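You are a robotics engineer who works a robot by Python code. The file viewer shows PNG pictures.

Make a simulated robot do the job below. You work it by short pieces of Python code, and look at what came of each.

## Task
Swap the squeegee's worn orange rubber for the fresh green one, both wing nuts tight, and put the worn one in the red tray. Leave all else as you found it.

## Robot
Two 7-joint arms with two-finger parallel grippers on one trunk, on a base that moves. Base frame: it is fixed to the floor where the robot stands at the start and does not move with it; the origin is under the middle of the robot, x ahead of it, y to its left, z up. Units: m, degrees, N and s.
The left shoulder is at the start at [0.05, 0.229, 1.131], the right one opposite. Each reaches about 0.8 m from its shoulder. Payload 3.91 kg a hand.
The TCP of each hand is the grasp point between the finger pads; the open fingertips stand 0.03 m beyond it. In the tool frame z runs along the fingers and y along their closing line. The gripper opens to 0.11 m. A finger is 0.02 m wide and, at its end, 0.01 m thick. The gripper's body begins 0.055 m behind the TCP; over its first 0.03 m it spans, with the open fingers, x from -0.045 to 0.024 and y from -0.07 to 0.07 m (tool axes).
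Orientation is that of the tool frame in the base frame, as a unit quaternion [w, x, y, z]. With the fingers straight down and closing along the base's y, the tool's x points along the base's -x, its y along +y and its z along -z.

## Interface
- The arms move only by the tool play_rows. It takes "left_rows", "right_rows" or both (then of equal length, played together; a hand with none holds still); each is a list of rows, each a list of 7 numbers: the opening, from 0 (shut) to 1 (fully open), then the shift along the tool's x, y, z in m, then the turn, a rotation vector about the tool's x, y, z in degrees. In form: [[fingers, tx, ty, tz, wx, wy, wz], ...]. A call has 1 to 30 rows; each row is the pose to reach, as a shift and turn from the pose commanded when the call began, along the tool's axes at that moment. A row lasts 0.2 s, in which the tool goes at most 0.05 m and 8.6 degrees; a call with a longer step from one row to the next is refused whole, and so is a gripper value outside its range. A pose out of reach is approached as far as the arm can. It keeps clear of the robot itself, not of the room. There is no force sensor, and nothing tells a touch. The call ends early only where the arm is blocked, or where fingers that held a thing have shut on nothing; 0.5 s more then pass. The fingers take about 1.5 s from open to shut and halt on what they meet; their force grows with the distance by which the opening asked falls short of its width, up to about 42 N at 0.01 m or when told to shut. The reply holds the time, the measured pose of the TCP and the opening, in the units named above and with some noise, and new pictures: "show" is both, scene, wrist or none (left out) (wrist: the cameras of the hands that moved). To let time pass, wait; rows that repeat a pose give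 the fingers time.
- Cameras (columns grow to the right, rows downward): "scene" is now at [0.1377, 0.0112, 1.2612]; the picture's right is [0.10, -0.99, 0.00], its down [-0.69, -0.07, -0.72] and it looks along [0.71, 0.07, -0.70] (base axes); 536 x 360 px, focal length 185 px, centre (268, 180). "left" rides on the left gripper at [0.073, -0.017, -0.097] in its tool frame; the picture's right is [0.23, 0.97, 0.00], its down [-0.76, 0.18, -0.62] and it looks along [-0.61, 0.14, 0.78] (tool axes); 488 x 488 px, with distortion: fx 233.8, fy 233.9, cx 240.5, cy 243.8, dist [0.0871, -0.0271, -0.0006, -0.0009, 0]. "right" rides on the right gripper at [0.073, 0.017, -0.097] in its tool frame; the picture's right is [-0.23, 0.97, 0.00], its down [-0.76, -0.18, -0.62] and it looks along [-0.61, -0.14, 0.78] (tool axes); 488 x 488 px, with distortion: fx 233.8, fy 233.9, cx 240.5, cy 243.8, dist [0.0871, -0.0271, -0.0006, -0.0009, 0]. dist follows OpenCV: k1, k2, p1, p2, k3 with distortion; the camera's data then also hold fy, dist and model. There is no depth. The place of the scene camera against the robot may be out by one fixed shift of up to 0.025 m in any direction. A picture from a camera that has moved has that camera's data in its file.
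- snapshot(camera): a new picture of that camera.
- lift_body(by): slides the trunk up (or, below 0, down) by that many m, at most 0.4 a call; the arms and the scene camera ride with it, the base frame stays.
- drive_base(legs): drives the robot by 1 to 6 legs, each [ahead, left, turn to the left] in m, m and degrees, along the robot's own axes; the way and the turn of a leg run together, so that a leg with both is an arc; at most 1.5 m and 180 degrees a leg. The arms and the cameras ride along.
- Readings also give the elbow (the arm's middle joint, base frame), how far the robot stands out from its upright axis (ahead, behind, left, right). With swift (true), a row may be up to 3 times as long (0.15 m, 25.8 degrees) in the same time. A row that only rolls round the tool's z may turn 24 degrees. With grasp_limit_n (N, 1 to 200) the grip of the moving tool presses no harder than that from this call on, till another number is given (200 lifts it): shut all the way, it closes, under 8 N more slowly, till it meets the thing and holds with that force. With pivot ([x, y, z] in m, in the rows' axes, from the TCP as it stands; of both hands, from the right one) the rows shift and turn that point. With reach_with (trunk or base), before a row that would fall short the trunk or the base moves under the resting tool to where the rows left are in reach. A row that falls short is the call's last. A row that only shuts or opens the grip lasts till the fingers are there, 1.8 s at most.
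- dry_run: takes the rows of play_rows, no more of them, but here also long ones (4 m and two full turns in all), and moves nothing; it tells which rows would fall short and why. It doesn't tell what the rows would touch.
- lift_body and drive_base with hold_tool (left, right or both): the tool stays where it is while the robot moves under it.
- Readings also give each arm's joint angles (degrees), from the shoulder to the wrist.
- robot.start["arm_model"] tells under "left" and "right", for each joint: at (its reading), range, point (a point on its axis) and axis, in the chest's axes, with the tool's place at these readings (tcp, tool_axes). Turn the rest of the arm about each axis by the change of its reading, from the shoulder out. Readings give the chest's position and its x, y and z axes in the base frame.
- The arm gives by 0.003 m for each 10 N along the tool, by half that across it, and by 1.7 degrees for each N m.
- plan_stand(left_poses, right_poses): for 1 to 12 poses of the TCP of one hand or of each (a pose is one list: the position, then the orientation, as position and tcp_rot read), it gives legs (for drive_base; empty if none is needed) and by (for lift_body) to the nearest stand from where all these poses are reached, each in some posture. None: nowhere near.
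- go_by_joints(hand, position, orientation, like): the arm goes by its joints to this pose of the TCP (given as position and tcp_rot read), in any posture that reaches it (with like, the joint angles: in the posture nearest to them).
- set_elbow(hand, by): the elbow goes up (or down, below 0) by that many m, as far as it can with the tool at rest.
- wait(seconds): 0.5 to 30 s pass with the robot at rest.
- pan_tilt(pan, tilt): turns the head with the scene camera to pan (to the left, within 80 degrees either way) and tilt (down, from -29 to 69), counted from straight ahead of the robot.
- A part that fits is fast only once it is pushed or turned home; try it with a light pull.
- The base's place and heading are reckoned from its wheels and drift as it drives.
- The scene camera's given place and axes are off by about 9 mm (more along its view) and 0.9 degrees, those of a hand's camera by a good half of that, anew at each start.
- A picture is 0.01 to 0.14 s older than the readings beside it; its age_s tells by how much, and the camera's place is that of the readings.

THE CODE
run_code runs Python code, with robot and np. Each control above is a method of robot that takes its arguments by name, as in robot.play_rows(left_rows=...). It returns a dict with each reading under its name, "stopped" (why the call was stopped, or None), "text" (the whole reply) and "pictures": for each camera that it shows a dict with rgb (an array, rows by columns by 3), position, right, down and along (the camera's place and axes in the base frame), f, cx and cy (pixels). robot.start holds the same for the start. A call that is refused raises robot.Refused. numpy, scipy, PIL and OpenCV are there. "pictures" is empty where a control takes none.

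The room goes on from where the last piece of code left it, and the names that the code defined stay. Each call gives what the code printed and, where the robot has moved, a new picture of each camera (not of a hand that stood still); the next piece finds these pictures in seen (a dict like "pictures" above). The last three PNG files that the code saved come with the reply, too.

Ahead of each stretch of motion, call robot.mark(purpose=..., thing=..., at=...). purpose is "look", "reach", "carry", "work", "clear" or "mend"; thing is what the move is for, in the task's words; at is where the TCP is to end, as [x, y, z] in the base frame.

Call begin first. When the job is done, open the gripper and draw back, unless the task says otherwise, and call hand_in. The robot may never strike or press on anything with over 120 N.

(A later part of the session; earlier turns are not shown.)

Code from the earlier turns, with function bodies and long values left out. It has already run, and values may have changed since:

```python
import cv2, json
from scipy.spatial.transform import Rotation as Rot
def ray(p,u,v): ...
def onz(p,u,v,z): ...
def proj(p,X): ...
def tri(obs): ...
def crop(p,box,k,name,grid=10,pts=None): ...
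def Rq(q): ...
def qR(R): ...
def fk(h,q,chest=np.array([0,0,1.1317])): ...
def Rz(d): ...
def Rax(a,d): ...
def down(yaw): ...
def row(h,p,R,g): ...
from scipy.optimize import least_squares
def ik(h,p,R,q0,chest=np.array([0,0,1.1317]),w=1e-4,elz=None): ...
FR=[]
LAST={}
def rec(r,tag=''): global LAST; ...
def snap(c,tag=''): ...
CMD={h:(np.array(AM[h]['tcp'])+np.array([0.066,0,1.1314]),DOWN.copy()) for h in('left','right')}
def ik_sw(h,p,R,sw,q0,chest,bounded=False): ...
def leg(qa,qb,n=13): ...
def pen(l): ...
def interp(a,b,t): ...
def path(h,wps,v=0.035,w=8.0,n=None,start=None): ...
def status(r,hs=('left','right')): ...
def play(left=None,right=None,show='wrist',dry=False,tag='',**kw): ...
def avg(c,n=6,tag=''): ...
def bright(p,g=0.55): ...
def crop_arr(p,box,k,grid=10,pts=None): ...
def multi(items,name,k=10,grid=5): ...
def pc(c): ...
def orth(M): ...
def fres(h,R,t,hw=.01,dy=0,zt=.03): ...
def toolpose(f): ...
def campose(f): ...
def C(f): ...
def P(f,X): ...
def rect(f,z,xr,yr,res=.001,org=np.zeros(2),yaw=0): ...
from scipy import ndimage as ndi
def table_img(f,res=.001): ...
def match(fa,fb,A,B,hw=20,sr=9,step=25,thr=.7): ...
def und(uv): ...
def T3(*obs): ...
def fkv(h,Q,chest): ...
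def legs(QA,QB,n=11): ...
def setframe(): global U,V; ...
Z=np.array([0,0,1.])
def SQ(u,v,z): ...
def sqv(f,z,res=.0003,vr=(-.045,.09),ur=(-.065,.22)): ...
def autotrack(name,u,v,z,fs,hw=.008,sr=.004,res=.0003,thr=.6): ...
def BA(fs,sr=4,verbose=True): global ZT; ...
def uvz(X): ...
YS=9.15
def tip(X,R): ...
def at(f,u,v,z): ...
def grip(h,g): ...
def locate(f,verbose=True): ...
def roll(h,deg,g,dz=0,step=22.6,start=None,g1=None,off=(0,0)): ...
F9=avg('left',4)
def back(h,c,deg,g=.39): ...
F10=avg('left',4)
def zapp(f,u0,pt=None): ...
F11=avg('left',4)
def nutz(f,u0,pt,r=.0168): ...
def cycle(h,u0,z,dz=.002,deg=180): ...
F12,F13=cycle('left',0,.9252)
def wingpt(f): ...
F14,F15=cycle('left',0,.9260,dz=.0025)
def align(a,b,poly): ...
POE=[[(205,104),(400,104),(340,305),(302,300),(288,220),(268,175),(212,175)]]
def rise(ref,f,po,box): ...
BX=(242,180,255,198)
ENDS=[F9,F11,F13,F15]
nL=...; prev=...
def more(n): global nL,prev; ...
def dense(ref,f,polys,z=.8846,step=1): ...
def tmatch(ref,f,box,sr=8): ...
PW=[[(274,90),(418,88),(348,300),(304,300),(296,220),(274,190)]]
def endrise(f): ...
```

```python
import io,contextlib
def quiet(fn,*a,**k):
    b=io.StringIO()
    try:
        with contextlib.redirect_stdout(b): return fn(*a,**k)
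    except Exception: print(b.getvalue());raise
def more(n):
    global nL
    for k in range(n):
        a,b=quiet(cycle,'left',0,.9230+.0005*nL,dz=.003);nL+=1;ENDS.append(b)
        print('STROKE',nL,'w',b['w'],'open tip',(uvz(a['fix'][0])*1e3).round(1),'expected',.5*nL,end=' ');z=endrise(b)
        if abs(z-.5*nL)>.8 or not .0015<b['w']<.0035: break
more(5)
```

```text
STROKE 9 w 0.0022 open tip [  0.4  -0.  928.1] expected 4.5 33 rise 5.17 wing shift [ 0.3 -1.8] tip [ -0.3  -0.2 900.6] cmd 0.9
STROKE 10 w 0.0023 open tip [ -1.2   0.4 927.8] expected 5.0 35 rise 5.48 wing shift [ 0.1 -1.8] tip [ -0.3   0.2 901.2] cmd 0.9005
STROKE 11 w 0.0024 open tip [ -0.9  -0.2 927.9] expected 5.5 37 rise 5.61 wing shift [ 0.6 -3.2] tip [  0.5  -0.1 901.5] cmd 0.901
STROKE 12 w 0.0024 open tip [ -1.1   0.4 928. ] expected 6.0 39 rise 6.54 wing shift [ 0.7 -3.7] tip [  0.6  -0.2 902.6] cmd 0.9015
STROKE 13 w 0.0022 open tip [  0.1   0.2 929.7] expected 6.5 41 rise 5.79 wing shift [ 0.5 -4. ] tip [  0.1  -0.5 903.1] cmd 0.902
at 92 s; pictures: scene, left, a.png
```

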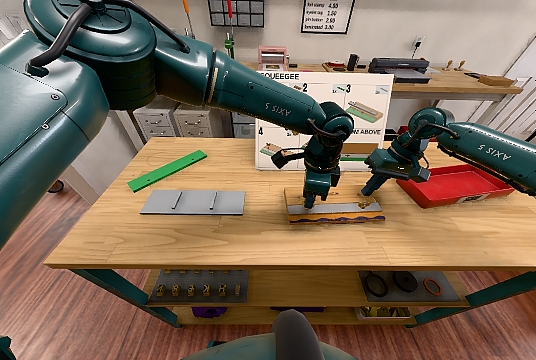

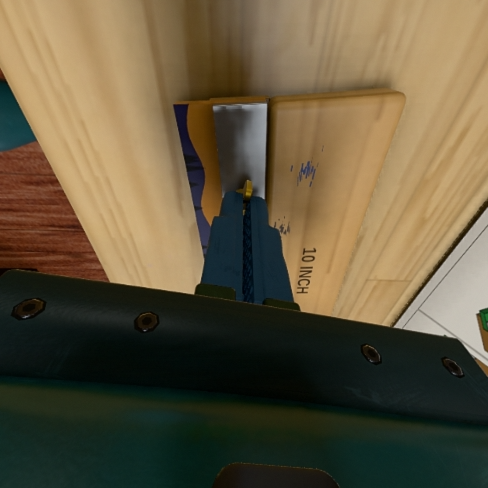

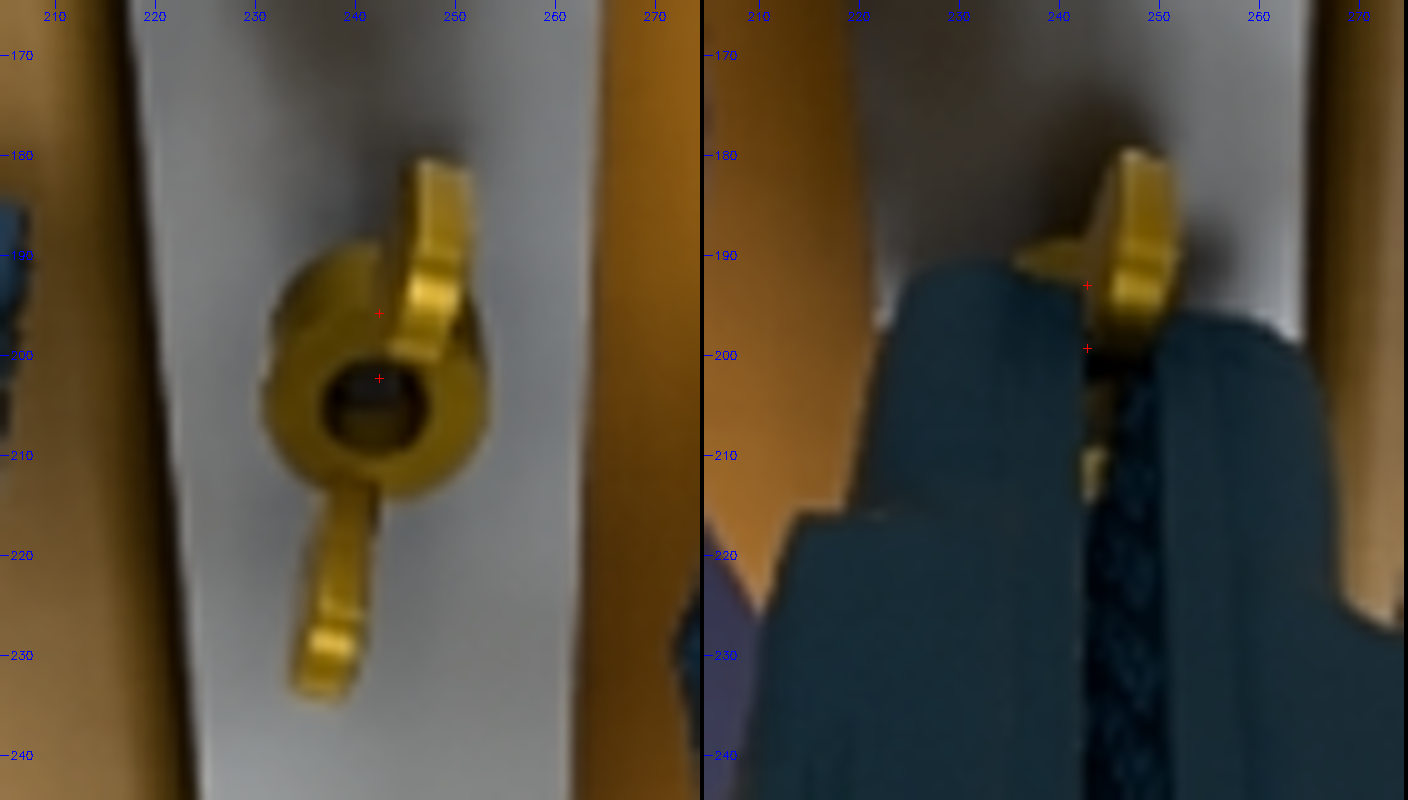

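```python
PO=[[(60,0),(200,0),(208,178),(125,178)]]
for i in [17,20,22]+list(range(24,42,2)):
    f=FR[i]
    if i!=17: dense(F10,f,PO)
    d=tmatch(F10,f,(229,208,255,240));d2=tmatch(F10,f,(243,179,256,200))
    print(i,round(nutz(f,0,np.array([236.5,236])+d,-.015)-nutz(F10,0,(236.5,236),-.015),2),round(nutz(f,0,np.array([249,182])+d2)-nutz(F10,0,(249,182)),2),'| raw lag next',round((FR[i+1 if i>17 else 19]['tp'][2]+FR[i+1 if i>17 else 19]['position'][2]-.0972)/2*1e3-FR[i+1 if i>17 else 19]['cmd'][0][2]*1e3,1))
multi([(bright(FR[i],.6),(226,190,256,222)) for i in range(28,42,2)],'a.png',7,5)
```

```text
17 0.0 0.0 | raw lag next -1.6
20 0.26 0.41 | raw lag next -1.8
22 0.69 0.92 | raw lag next -1.3
24 1.21 1.51 | raw lag next -2.1
26 1.65 2.0 | raw lag next -2.4
28 2.24 2.63 | raw lag next -1.0
30 2.96 2.97 | raw lag next -2.0
32 3.36 3.33 | raw lag next 0.1
34 2.93 2.99 | raw lag next 0.6
36 2.91 2.87 | raw lag next -0.1
38 2.9 2.98 | raw lag next 1.1
40 2.96 2.6 | raw lag next -0.5
at 92 s; pictures: a.png
```

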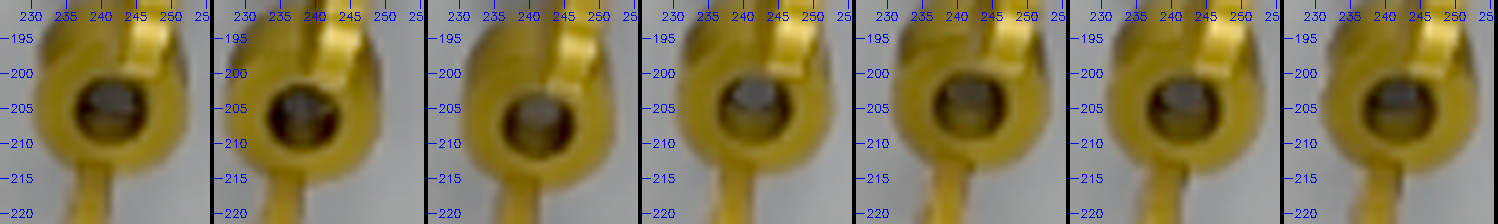

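```python
R=CMD['left'][1]
PARKL=SQ(.02,.06,.9264)
robot.mark(purpose='carry',thing='left wing nut',at=PARKL.tolist())
play(left=path('left',[(SQ(0,0,.942),R,0,.004)]),show=None)
f=avg('left',4);dense(F9,f,PW);print(uvz(f['fix'][0]),tmatch(F9,f,BX))
crop(f,(205,160,285,240),9,'a.png',10,P(f,[SQ(0,0,z) for z in(.8837,.8922)]))
```

```text
left t 92.5 p [ 0.5097 -0.0699  0.9416] err mm [ 0.9  1.  -0.4] deg [-0.15  0.17 -0.31] w 0.003 q [111.1, -3.3, -117.1, 79.6, -62.0, 68.2, 156.2] chz 1.1317
[-0.0005  0.0001  0.9425] [ 1.6 -8. ]
at 93 s; pictures: scene, left, a.png
```

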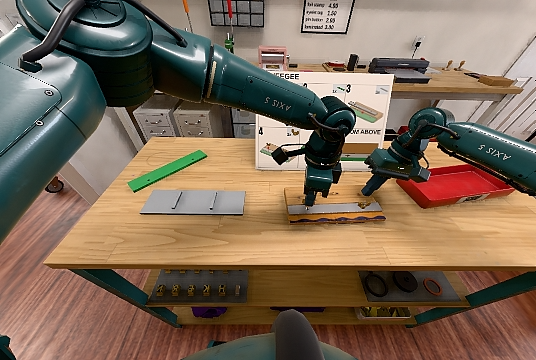

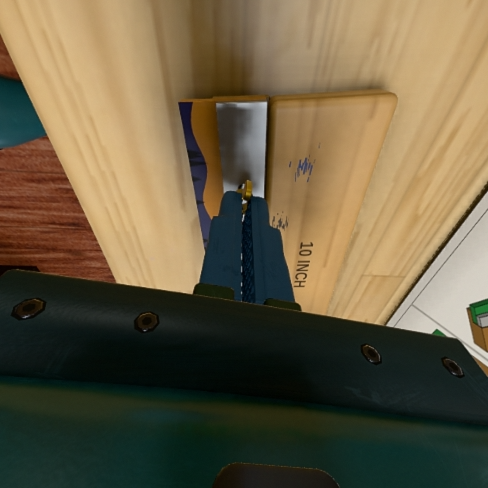

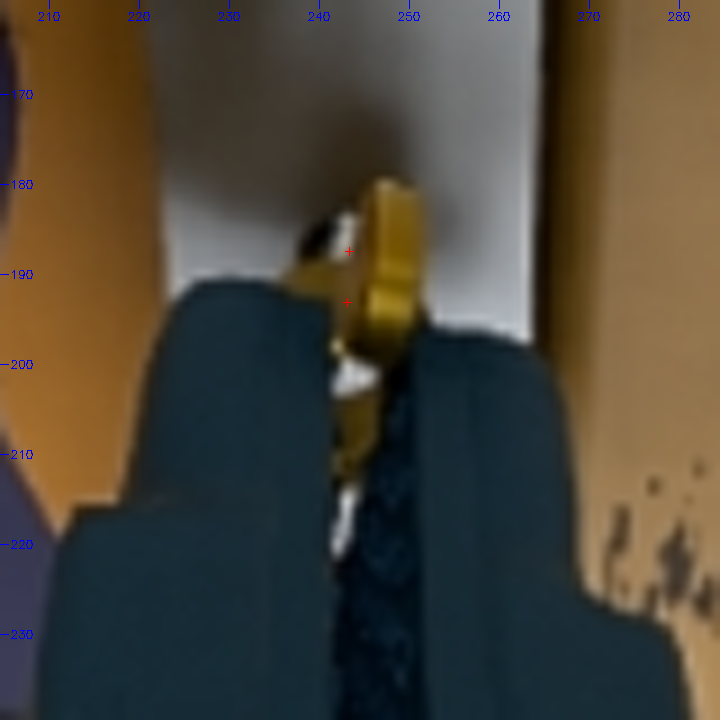

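```python
play(left=path('left',[(SQ(.018,.054,.938),R,0,.015),(PARKL+.003*Z,R,0,.008),(PARKL,R,0,.002)]),show=None)
f=avg('left',4);print(tmatch(FR[41],f,(242,176,255,194),4))
fa=f
crop(f,(205,160,285,240),9,'a.png',10,P(f,[SQ(.02,.06,.8848)]))
```

```text
left t 94.3 p [ 0.5711 -0.0799  0.924 ] err mm [-0.1  1.2 -2.4] deg [-0.15  0.17 -0.31] w 0.0024 q [103.8, -9.1, -117.7, 58.8, -61.6, 72.9, 144.1] chz 1.1317
[ 0.1 -0.3]
at 94 s; pictures: scene, left, a.png
```

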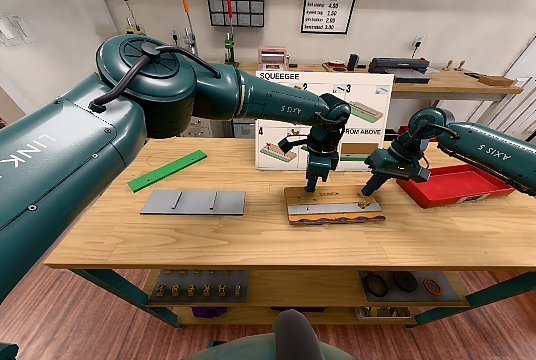

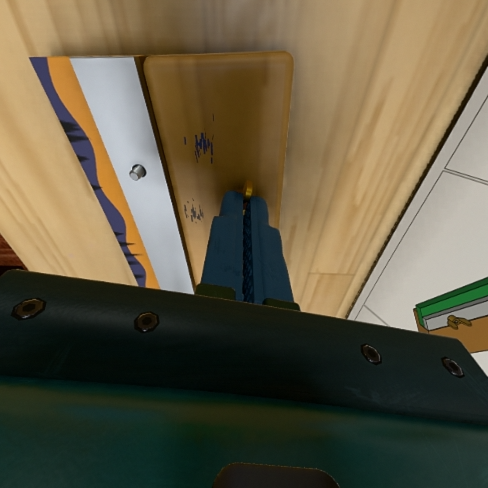

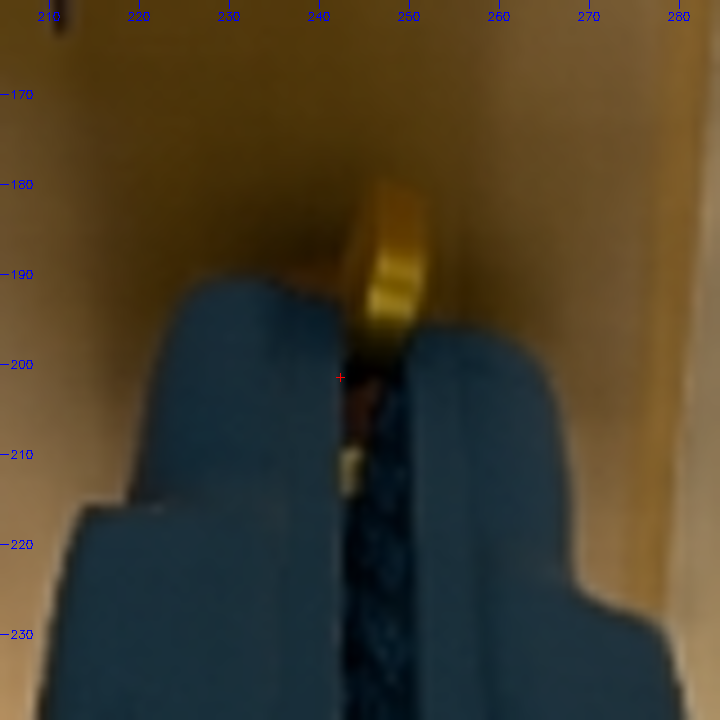

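```python
print(toolpose(fa)[0]);locate(fa)
robot.mark(purpose='clear',thing='left wing nut',at=PARKL.tolist())
play(left=grip('left',.2),show=None)
fb=avg('left',4);locate(fb)
crop(bright(fb,.7),(205,160,285,240),9,'a.png',10,P(fb,[SQ(.02,.06,.8848),SQ(.02,.06,.8933)]))
crop(fa,(115,150,165,195),14,'b.png',5)
```

```text
[ 0.571  -0.0801  0.925 ]
 loc 43 n 2 tip uvz mm [ 19.6  59.3 895.7] corr [-0.4 -0.7  0.7] [-0.01  0.01  0.05] fk [ 19.5  60.7 925.5] cmd [ 20.   60.  926.4]
left t 95.1 p [ 0.5723 -0.0791  0.9253] err mm [ 1.1  2.  -1.1] deg [-0.08  0.09 -0.31] w 0.0223 q [103.8, -9.0, -117.7, 58.7, -61.6, 72.9, 144.0] chz 1.1317
 loc 44 n 4 tip uvz mm [ 19.1  60.3 896.2] corr [-1.3 -0.1  0.1] [0.   0.   0.08] fk [ 18.9  62.  925.9] cmd [ 20.   60.  926.4]
at 95 s; pictures: scene, left, a.png, b.png
```

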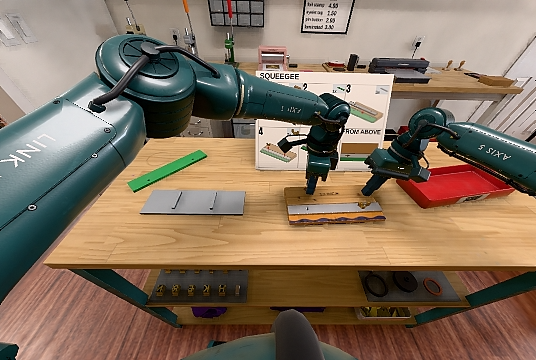

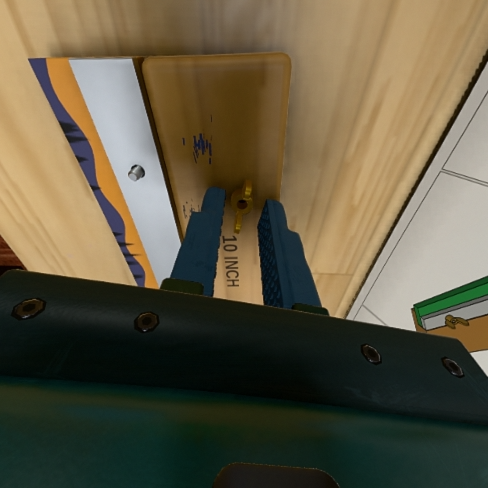

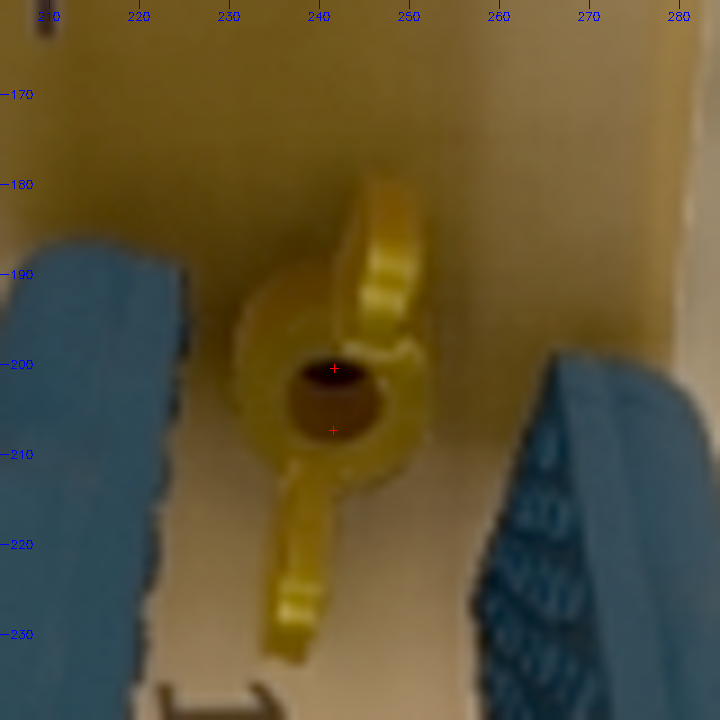

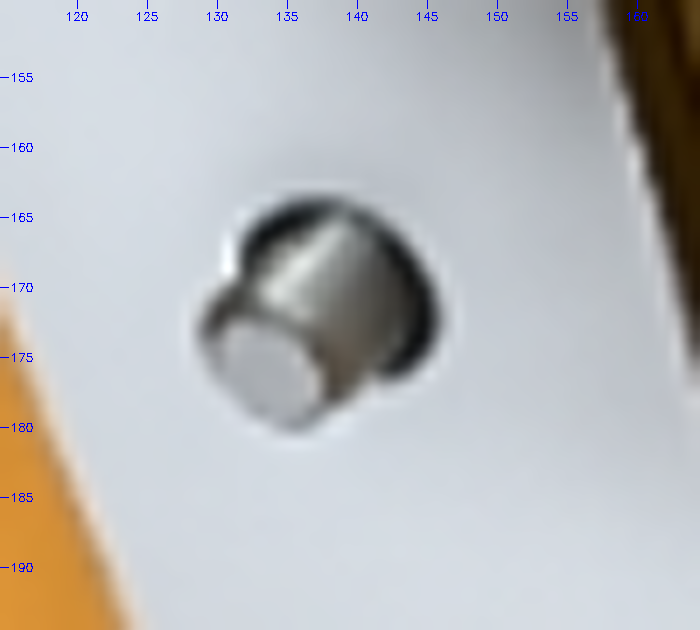

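```python
FPL=fb
RL=CMD['left'][1];YPL=YS+90+165
RhL=Rax(V,-12)@RL
phL=tip(SQ(-.03,.042,.885+.0018-.0045),RhL)
robot.mark(purpose='reach',thing='right wing nut',at=SQ(.15,0,.9245).tolist())
pl=path('left',[(PARKL+.014*Z-.004*U,RL,.2,.014),(phL+.024*Z,RhL,.2,.028),(phL+.008*Z,RhL,.2,.016),(phL,RhL,.2,.004)])
a=(SQ(.175,.035,.945),Rax(V,7.5)@down(YS),.2);b=(SQ(.158,.012,.955),down(YS),.39)
pr=[a,b]
rr=roll('right',-270,.39,start=b)
for k,x in enumerate(rr):
    t=(k+1)/len(rr);pr.append((SQ(.15+.008*(1-t)**2,.012*(1-t)**2,.955+(.9245-.955)*t**2),x[1],.39))
play(left=pl,right=pr,dry=True)
play(left=pl,right=pr,show=None)
G7=avg('right',6);H1=avg('left',6);locate(G7);locate(H1)
crop(G7,(200,165,280,245),9,'a.png',10,P(G7,[SQ(.15,0,.8837),SQ(.15,0,.8922),toolpose(G7)[0]+toolpose(G7)[1][:,2]*.03]))
```

```text
dry 14 right hand would fall short: row 11, 12, 13, 14 (row 11: joint 7 at its end (1 is at the shoulder); short by 0.002 m and 128.0 degrees; another posture of the arm reaches the last pose; with reach_with the robot looks for a place from which the rows are in reach)
Traceback (most recent call last):
  File "code44", line 14, in <module>
    play(left=pl,right=pr,show=None)
    ~~~~^^^^^^^^^^^^^^^^^^^^^^^^^^^^
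  File "code13", line 32, in play
    r=robot.play_rows(**a,**kw)
Refused: row 3 steps farther than a row can; nothing moved
at 95 s; pictures: scene
```

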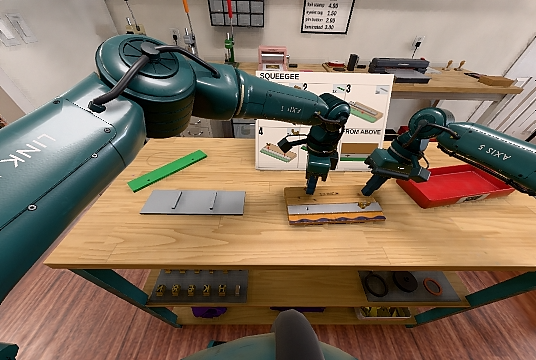

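```python
def go(**k):
    kk={a:b for a,b in k.items() if a in('left','right')}
    t=quiet(play,dry=True,**kk)
    if 'every row is in reach' not in t: raise RuntimeError(t)
    k.setdefault('show',None);return play(**k)
pr=path('right',[(SQ(.18,.04,.94),Rax(V,12)@down(YS-14),.15),(SQ(.152,.003,.948),down(YS-65),.39),(SQ(.15,0,.9245),down(YS-90),.39)],w=8.4)
go(left=pl,right=pr)
G7=avg('right',6);H1=avg('left',6);locate(G7);locate(H1)
crop(G7,(200,165,280,245),9,'a.png',10,P(G7,[SQ(.15,0,.8837),SQ(.15,0,.8922),toolpose(G7)[0]+toolpose(G7)[1][:,2]*.03]))
```

```text
left t 97.7 p [ 0.5464 -0.0284  0.9168] err mm [1.9 0.  5.2] deg [-0.2  -0.17 -0.08] w 0.0223 q [106.5, 9.5, -118.0, 85.0, -66.6, 55.7, 149.8] chz 1.1323
right t 97.7 p [ 0.5328 -0.218   0.926 ] err mm [0.1 1.  1.5] deg [-0.31 -0.19  0.09] w 0.0428 q [85.2, 48.2, -86.6, 101.8, -93.4, 90.6, -45.7] chz 1.1323
no marks
 loc 46 n 2 tip uvz mm [-29.1  41.8 886.9] corr [-1.6 -0.9 -0.1] [0.01 0.   0.08] fk [-36.5  43.1 915.4] cmd [-36.2  42.  911.6]
at 98 s; pictures: scene, right, left, a.png
```

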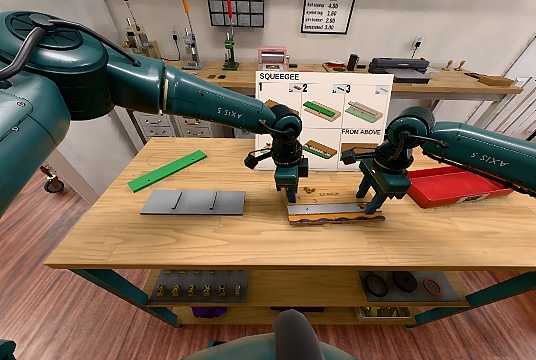

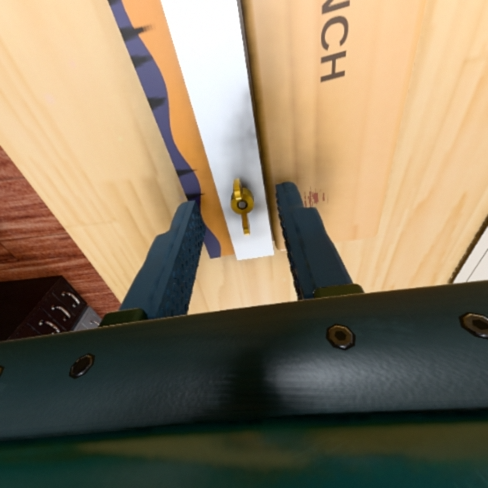

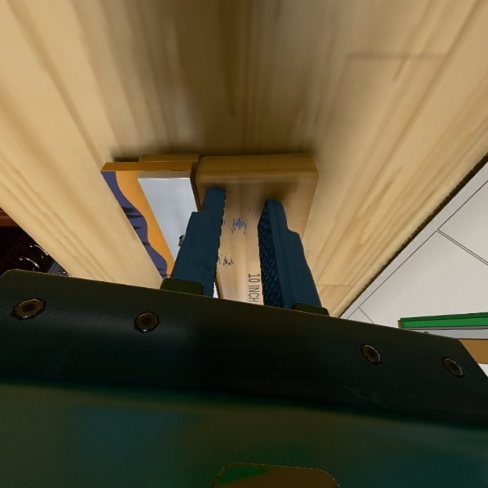

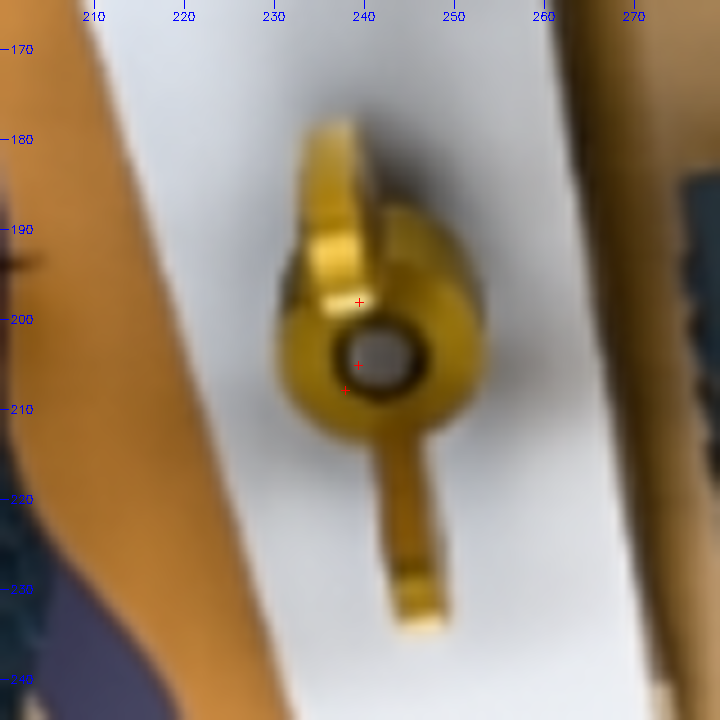

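```python
t,R=toolpose(G7);X=at(G7,241.8,204.2,.8925);print(uvz(X),uvz(t),R.T@(X-t))
d=X-(t+R[:,2]*.033);d[2]=-.001;print(d)
pR=CMD['right'][0]+d;R=CMD['right'][1]
robot.mark(purpose='work',thing='right wing nut',at=pR.tolist())
st=(pR,R,0)
go(right=[(pR,R,.25),st]+roll('right',105,0,dz=.0003,start=st))
G8=avg('right',4);locate(G8);degR=105
play(right=back('right',pR+.0003*Z,-180),show=None)
G9=avg('right',4);locate(G9)
multi([(f,(205,165,275,245),P(f,[toolpose(f)[0]+toolpose(f)[1][:,2]*.032])) for f in(G8,G9)],'a.png',10,10)
```

```text
[0.1495 0.0016 0.8925] [ 0.1493 -0.0007  0.9261] [-0.0001  0.0022  0.0336]
[ 0.0022  0.0002 -0.001 ]
right t 99.8 p [ 0.5346 -0.2186  0.9256] err mm [-0.3  0.1  1.8] deg [ 0.11  0.02 -0.14] w 0.0023 q [84.9, 48.1, -86.9, 101.1, -93.3, 90.0, -151.1] chz 1.1355
 loc 47 n 4 tip uvz mm [149.8   0.9 894.8] corr [-1.1 -0.8 -0.2] [ 0.01  0.01 -0.07] fk [149.9   1.1 921. ] cmd [150.1   2.2 923.8]
right t 102.7 p [ 0.5347 -0.2175  0.9238] err mm [-0.2  1.2  0. ] deg [ 0.    0.   -0.36] w 0.0424 q [84.7, 47.7, -85.4, 100.9, -93.3, 91.3, 29.2] chz 1.1278
 loc 48 n 3 tip uvz mm [148.3   1.1 895.9] corr [-0.3  0.1  1.6] [ 0.04 -0.01  0.45] fk [148.4   2.8 927.8] cmd [150.1   2.2 923.8]
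at 103 s; pictures: scene, right, a.png
```

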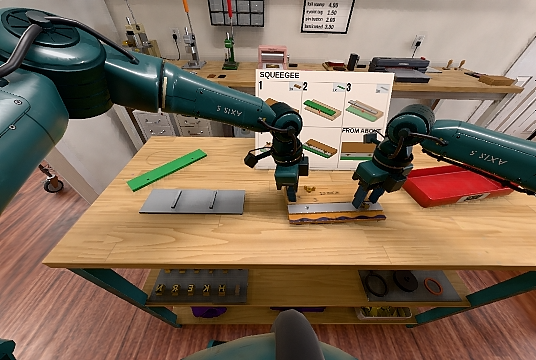

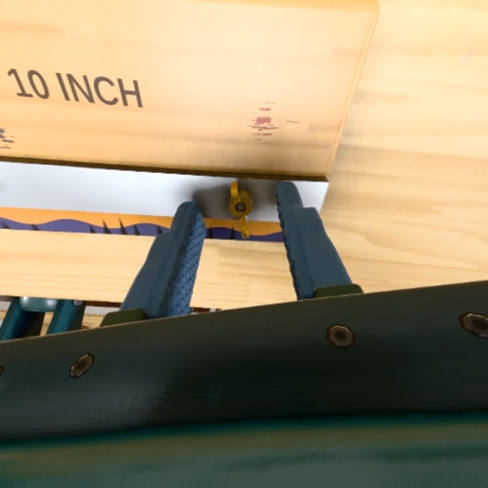

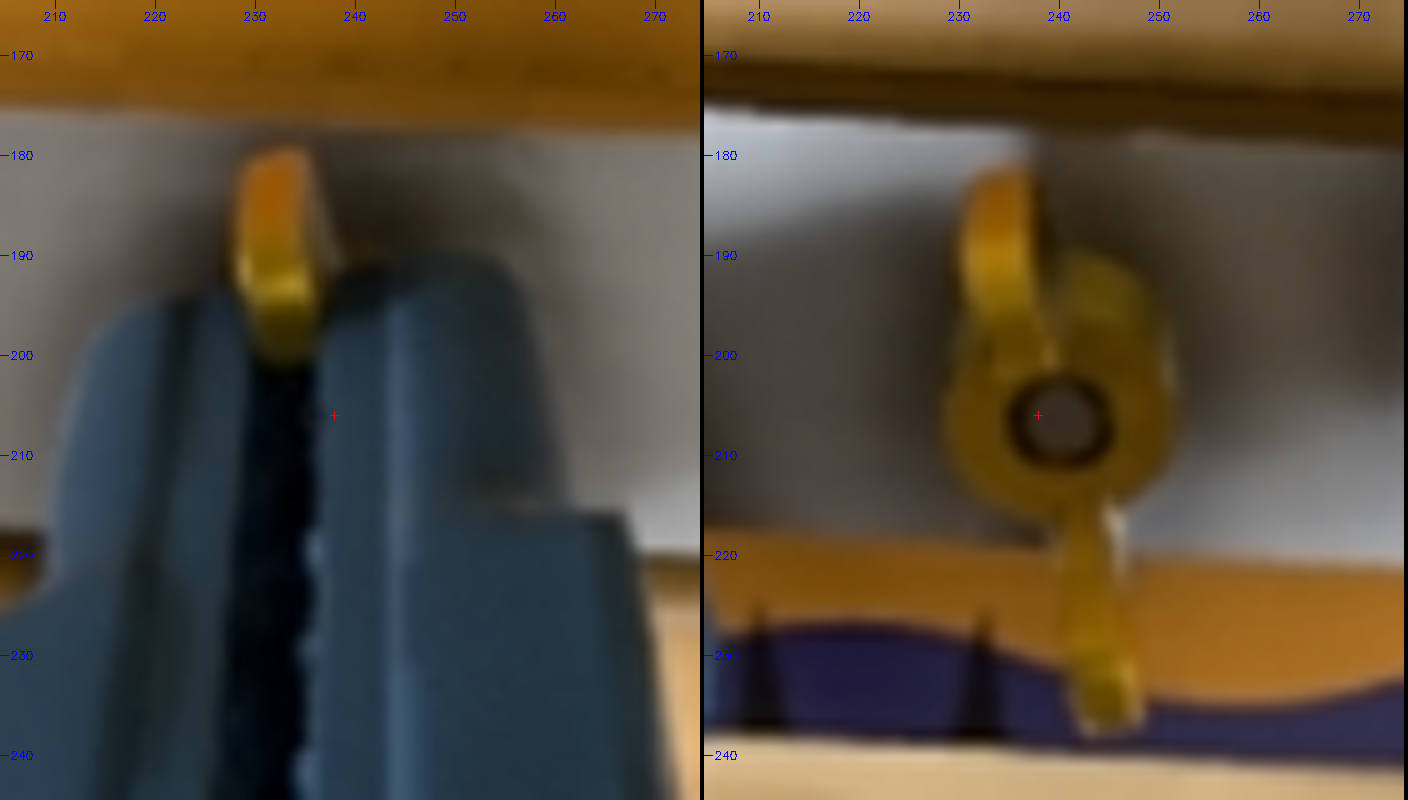

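```python
pR=pR+.0010*U-.0008*V
POR=[[(2,2),(385,2),(330,172),(2,150)]]
def openrise(f):
    dense(G9,f,POR);d=tmatch(G9,f,(228,199,252,217));t,R=toolpose(f)
    z=nutz(f,.15,np.array([240.2,206.6])+d,0)-nutz(G9,.15,(240.2,206.6),0)
    print(f['id'],'deg',degR,'rise',round(z+.3,2),'exp',round(degR/360,2),'tip',(uvz(t+R[:,2]*.03)*1e3).round(1),'cmd z',round(f['cmd'][0][2]-.03,4));return z+.3
def strokeR(dz=.0005):
    global degR
    st=(pR+Z*(degR/360e3-.0003),CMD['right'][1],0)
    r=quiet(play,right=[st]+([st] if np.linalg.norm(st[0]-CMD['right'][0])>1e-5 else [])+roll('right',180,0,dz=dz,start=st),show=None);degR+=180
    e=avg('right',3);print('  end w',r['right_grip_width'],'lag',((toolpose(e)[0]-CMD['right'][0])*1e3).round(1));return e
for k in range(5):
    e=strokeR()
    if not .0015<e['w']<.0035: break
    quiet(play,right=back('right',pR+Z*(degR/360e3-.0003),-180),show=None)
    f=avg('right',4);z=openrise(f)
    if abs(z-degR/360)>.6: break
multi([(x,(205,165,275,245),P(x,[toolpose(x)[0]+toolpose(x)[1][:,2]*.032])) for x in(e,f)],'a.png',10,10)
```

```text
end w 0.0023 lag [-0.2  1.3  0.2]
50 deg 285 rise 0.86 exp 0.79 tip [150.8   0.1 895.5] cmd z 0.894
  end w 0.0023 lag [0.1 1.2 0.1]
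52 deg 465 rise 1.5 exp 1.29 tip [151.   -0.5 896.7] cmd z 0.8945
  end w 0.0024 lag [0.9 1.8 0.7]
54 deg 645 rise 2.23 exp 1.79 tip [150.7  -0.4 897.7] cmd z 0.895
  end w 0.0026 lag [0.1 1.  1.5]
56 deg 825 rise 2.64 exp 2.29 tip [150.   -0.2 896.9] cmd z 0.8955
  end w 0.0024 lag [ 0.6  1.7 -0. ]
58 deg 1005 rise 3.21 exp 2.79 tip [150.6  -0.  898. ] cmd z 0.896
at 131 s; pictures: scene, a.png
```

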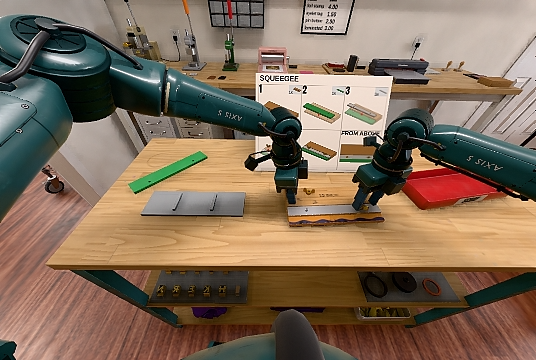

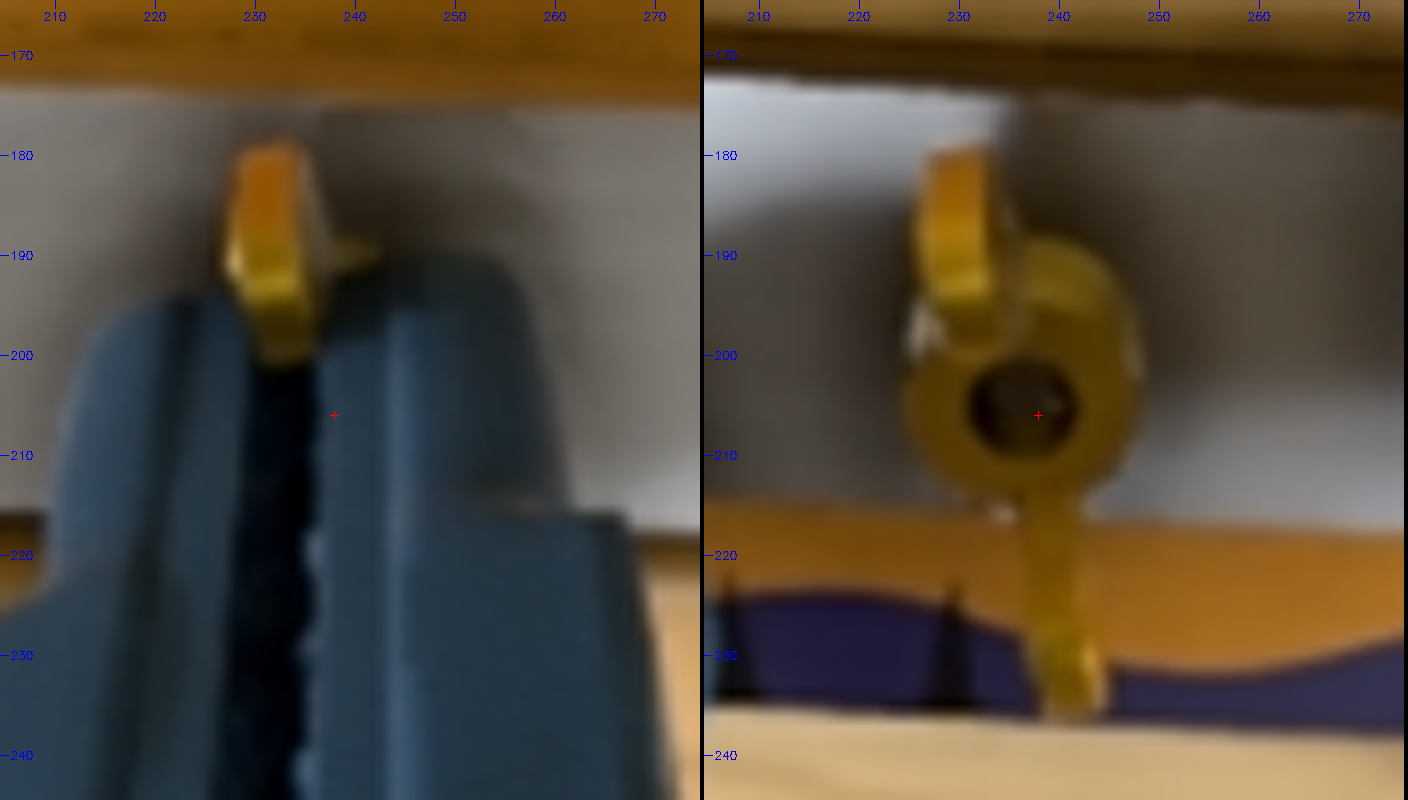

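```python
status(LAST);pR=pR-.0005*U-.0007*Z
for k in range(2):
    e=strokeR()
    quiet(play,right=back('right',pR+Z*(degR/360e3-.0003),-180),show=None)
    f=avg('right',4);z=openrise(f)
e0=e;locate(e0)
e=strokeR(dz=.0035);locate(e);status(LAST)
multi([(x,(205,165,275,245),P(x,[SQ(.15,0,.8837),SQ(.15,0,.8922)])) for x in(e0,e)],'a.png',10,10)
```

```text
left t 130.6 p [ 0.5464 -0.0285  0.9168] err mm [ 1.9 -0.1  5.2] deg [-0.2   0.   -0.02] w 0.0222 q [106.0, 9.3, -118.4, 84.9, -67.0, 55.2, 149.9] chz 1.1381
right t 130.6 p [ 0.5338 -0.2213  0.9263] err mm [-0.4 -1.4  0.3] deg [-0.02  0.11 -0.25] w 0.0423 q [81.1, 47.9, -82.0, 101.0, -95.6, 92.6, 28.6] chz 1.1381
  end w 0.0023 lag [-0.6  1.3  0.4]
60 deg 1185 rise 3.38 exp 3.29 tip [150.    0.7 898. ] cmd z 0.8958
  end w 0.0022 lag [-0.2  0.4  1.1]
62 deg 1365 rise 3.83 exp 3.79 tip [149.6   0.  896.8] cmd z 0.8963
 loc 61 n 4 tip uvz mm [150.1   1.5 896.7] corr [ 0.3  0.  -0.7] [ 0.03  0.03 -0.24] fk [150.3   1.1 925.9] cmd [150.6   1.4 926.3]
  end w 0.0023 lag [0.4 0.1 0.3]
 loc 63 n 4 tip uvz mm [150.1   1.9 900. ] corr [-0.1  0.4 -0.1] [ 0.02  0.01 -0.11] fk [150.6   1.7 921.9] cmd [150.6   1.4 929.8]
left t 145.2 p [ 0.5464 -0.0285  0.9168] err mm [ 1.9 -0.1  5.2] deg [-0.2   0.   -0.02] w 0.0222 q [105.8, 9.3, -118.5, 84.8, -67.1, 55.0, 150.0] chz 1.1383
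right t 145.2 p [ 0.5345 -0.2203  0.9295] err mm [ 0.3 -0.9 -0.3] deg [-0.06 -0.25  0.2 ] w 0.0023 q [83.2, 48.1, -84.5, 101.2, -94.5, 91.2, -151.4] chz 1.1383
at 145 s; pictures: scene, right, a.png
```

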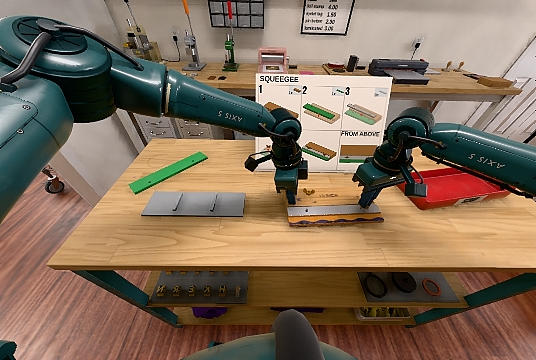

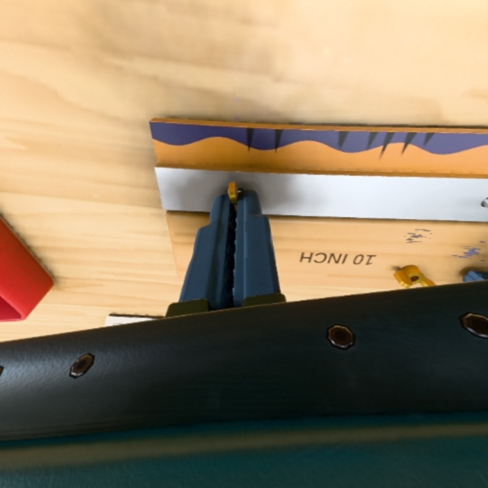

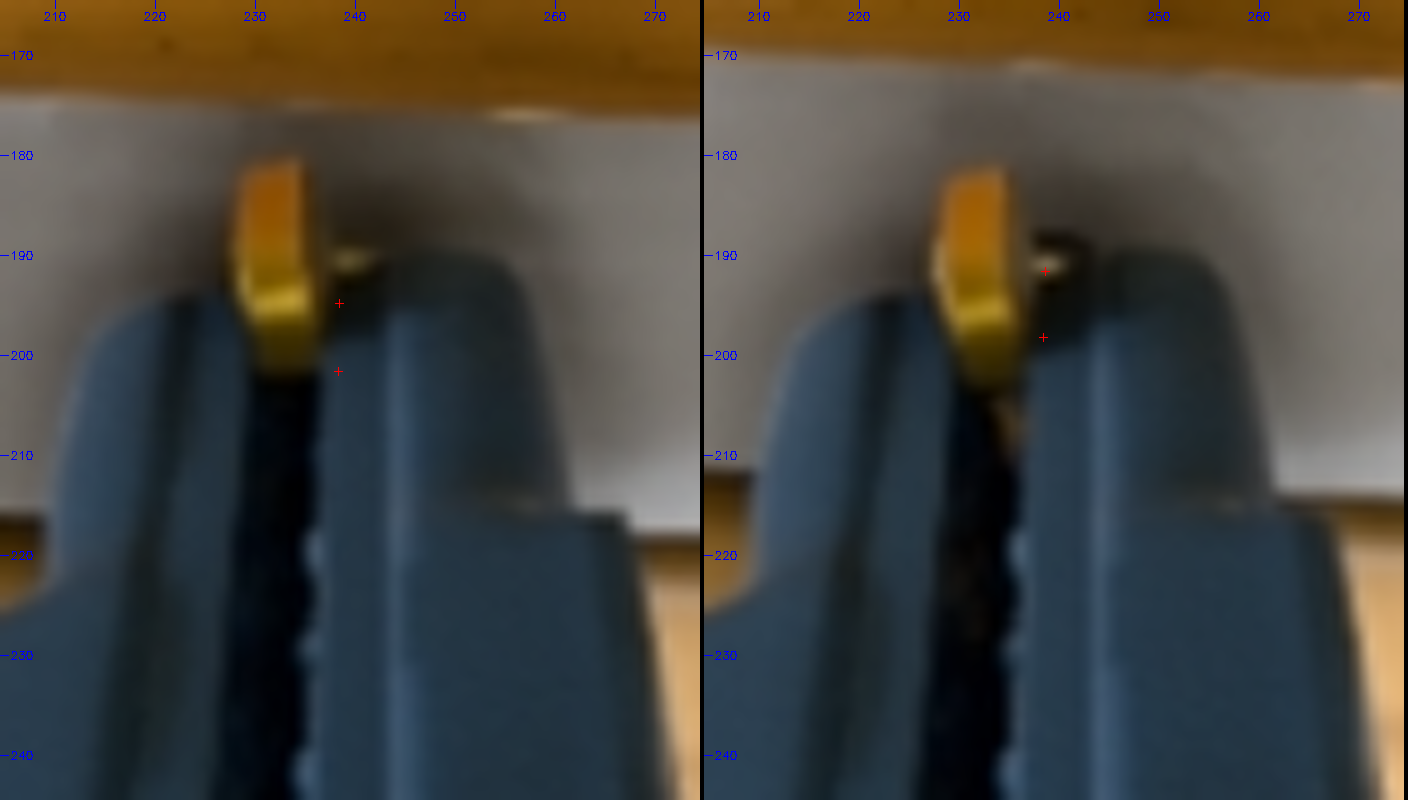

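```python
GE=e;R=CMD['right'][1];RPR=R
PARKR=SQ(.135,.06,.9232)
robot.mark(purpose='carry',thing='right wing nut',at=PARKR.tolist())
p=CMD['right'][0]
go(right=path('right',[(p+.009*Z,R,0,.004),(SQ(.137,.053,.936),R,0,.015),(PARKR+.003*Z,R,0,.008),(PARKR,R,0,.002)]))
ga=avg('right',4);locate(ga);d=tmatch(GE,ga,(227,184,237,203),4);print(d)
assert np.abs(d).max()<1.5 and ga['w']>.0015
robot.mark(purpose='clear',thing='right wing nut',at=PARKR.tolist())
play(right=grip('right',.2),show=None)
GPR=avg('right',4);locate(GPR)
multi([(x,(205,165,275,245),P(x,[SQ(.135,.06,.8848),SQ(.135,.06,.8933)])) for x in(ga,GPR)],'a.png',10,10)
```

```text
right t 147.4 p [ 0.5887 -0.1947  0.9232] err mm [-0.8 -0.1  0. ] deg [ 0.1  -0.45 -0.02] w 0.0023 q [83.3, 37.9, -84.7, 85.9, -95.5, 90.6, -156.5] chz 1.1383
 loc 64 n 4 tip uvz mm [135.6  57.9 894.6] corr [-0.8 -0.5  0.9] [-0.    0.   -0.02] fk [135.1  59.4 915.1] cmd [135.   60.  923.2]
[-0.1  0. ]
right t 148.2 p [ 0.5878 -0.1953  0.9231] err mm [-1.7 -0.7 -0.1] deg [ 0.    0.   -0.14] w 0.022 q [83.3, 37.7, -84.6, 85.6, -95.3, 90.9, -156.5] chz 1.1383
 loc 65 n 5 tip uvz mm [134.5  58.  894.4] corr [-1.5  0.1  0.8] [-0.03 -0.01  0.01] fk [134.6  59.4 915.6] cmd [135.   60.  923.2]
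at 148 s; pictures: scene, right, a.png
```

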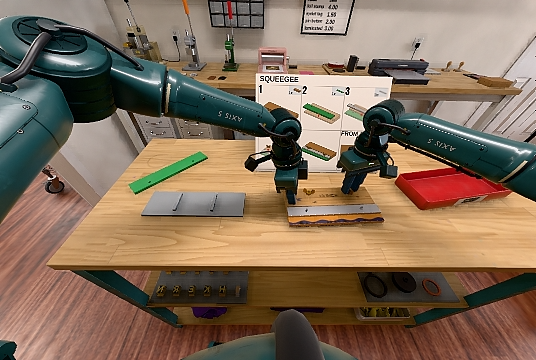

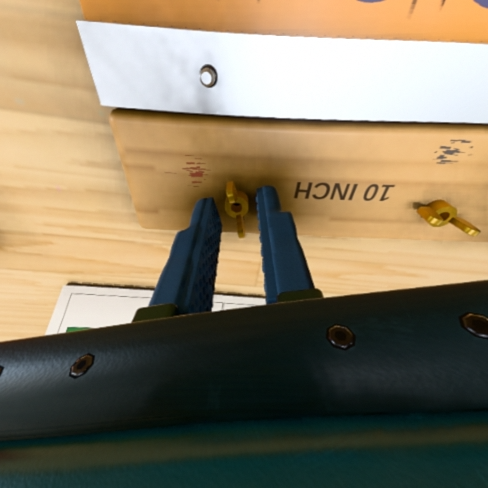

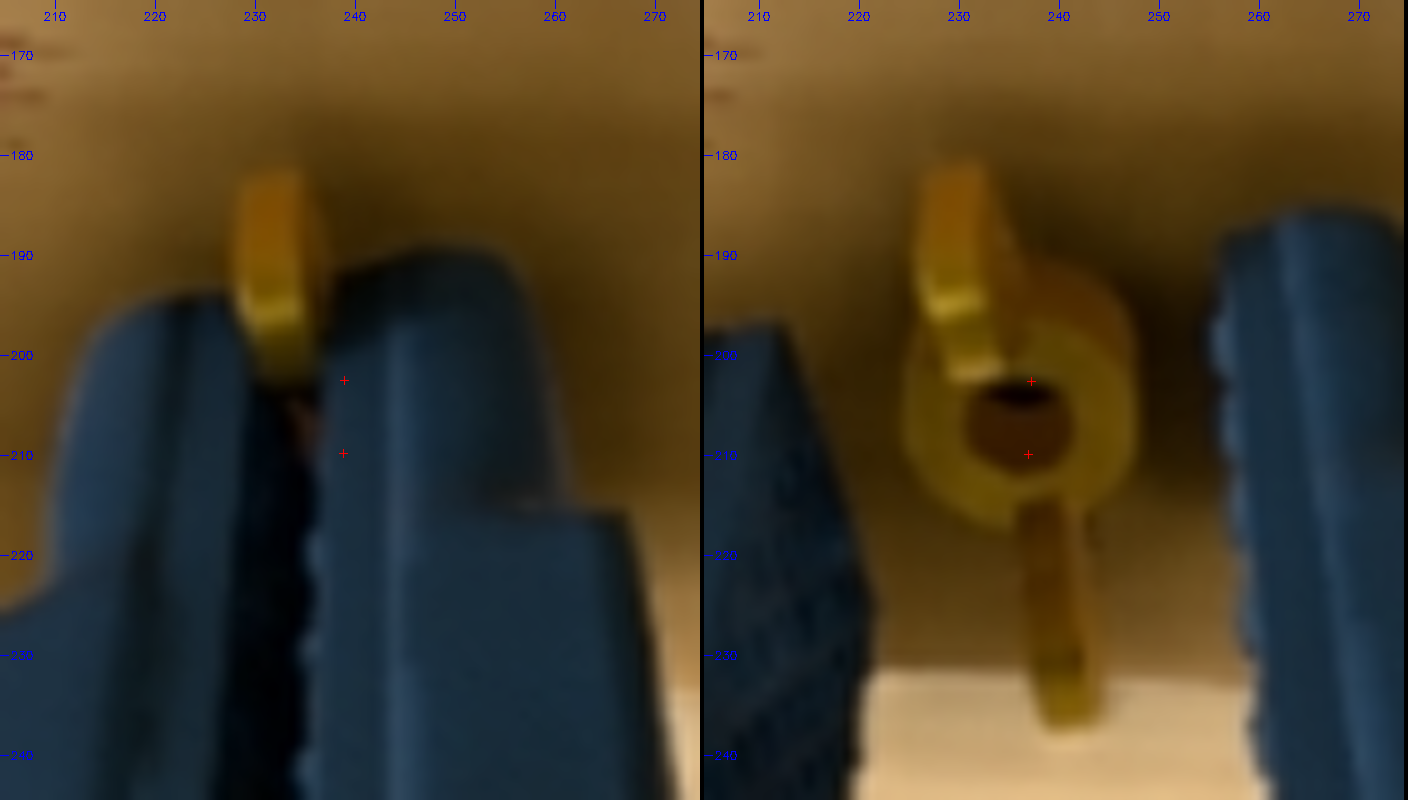

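```python
OFF=np.array([.0013,.0003,0])
WE=.085;GE_=WE/.11;CP=np.array([0,-WE/2,.03])
RE={'left':Rax(V,-18)@down(YS+180),'right':Rax(V,18)@down(YS)}
def endpose(h,gap,dv=0,z=.8737):
    u=-.05-gap if h=='left' else .20+gap
    return SQ(u,-.006+dv,z)+OFF-RE[h]@CP
robot.mark(purpose='reach',thing='worn orange rubber',at=endpose('right',0).tolist())
a=(CMD['left'][0],CMD['left'][1],.2);b=(endpose('left',.012,z=.897),RE['left'],GE_)
m=interp(a,b,.15)
pl=path('left',[(a[0]+.028*Z-.004*V,m[1],.2),(interp(a,b,.7)[0]*[1,1,0]+.952*Z,interp(a,b,.7)[1],.65),b,(endpose('left',.007),RE['left'],GE_,.012)],w=8.4)
a=(CMD['right'][0],CMD['right'][1],.2);b=(endpose('right',.012,z=.897),RE['right'],GE_)
pr=path('right',[(a[0]+.02*Z,a[1],.2,.01),(interp(a,b,.6)[0]*[1,1,0]+.95*Z,interp(a,b,.6)[1],.55,.015),b+(.015,),(endpose('right',.007),RE['right'],GE_,.012)],n=len(pl))
go(left=pl,right=pr)
H2=avg('left',5);G10=avg('right',5);locate(H2);locate(G10)
def stackpts(dv=0,dz=0): return [SQ(u,v+dv,z+dz) for u in(-.05,.2) for v,z in((-.036,.8777),(-.036,.8687),(-.014,.8837),(.014,.8837))]
for f in(H2,G10):
    t,R=toolpose(f);print(f['cam'],[(uvz(t+R@[x,-f['w']/2,.03])*1e3).round(1) for x in(-.01,.01)])
multi([(f,(120,130,360,270),P(f,stackpts())) for f in(H2,G10)],'a.png',3,20)
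```

```text
left t 150.8 p [ 0.5007 -0.0451  0.9152] err mm [ 0.6  0.9 -0.2] deg [-0.    0.04 -0.1 ] w 0.0851 q [101.8, 14.6, -111.1, 97.2, -79.5, 52.9, 87.4] chz 1.136
right t 150.8 p [ 0.5313 -0.2443  0.9157] err mm [-0.8  0.9  0.3] deg [-0.24  0.13  0.16] w 0.0849 q [77.7, 57.0, -80.5, 97.4, -81.2, 81.2, -150.6] chz 1.136
 loc 66 n 5 tip uvz mm [-18.1  -6.  886.9] corr [-1.3 -0.2  0.2] [ 0.01  0.01 -0.03] fk [-27.6  -5.1 910.7] cmd [-25.9  -4.7 915.4]
 loc 67 n 2 tip uvz mm [165.5  -5.8 887.9] corr [-0.3  0.1  0.3] [ 0.01 -0.   -0.  ] fk [174.4  -5.3 911.6] cmd [175.8  -4.7 915.4]
left [array([-58.6, -15.9, 873.7]), array([-58.5,   4.1, 873.7])]
right [array([205.9,   4.3, 874.9]), array([205.9, -15.7, 875. ])]
at 151 s; pictures: scene, right, left, a.png
```

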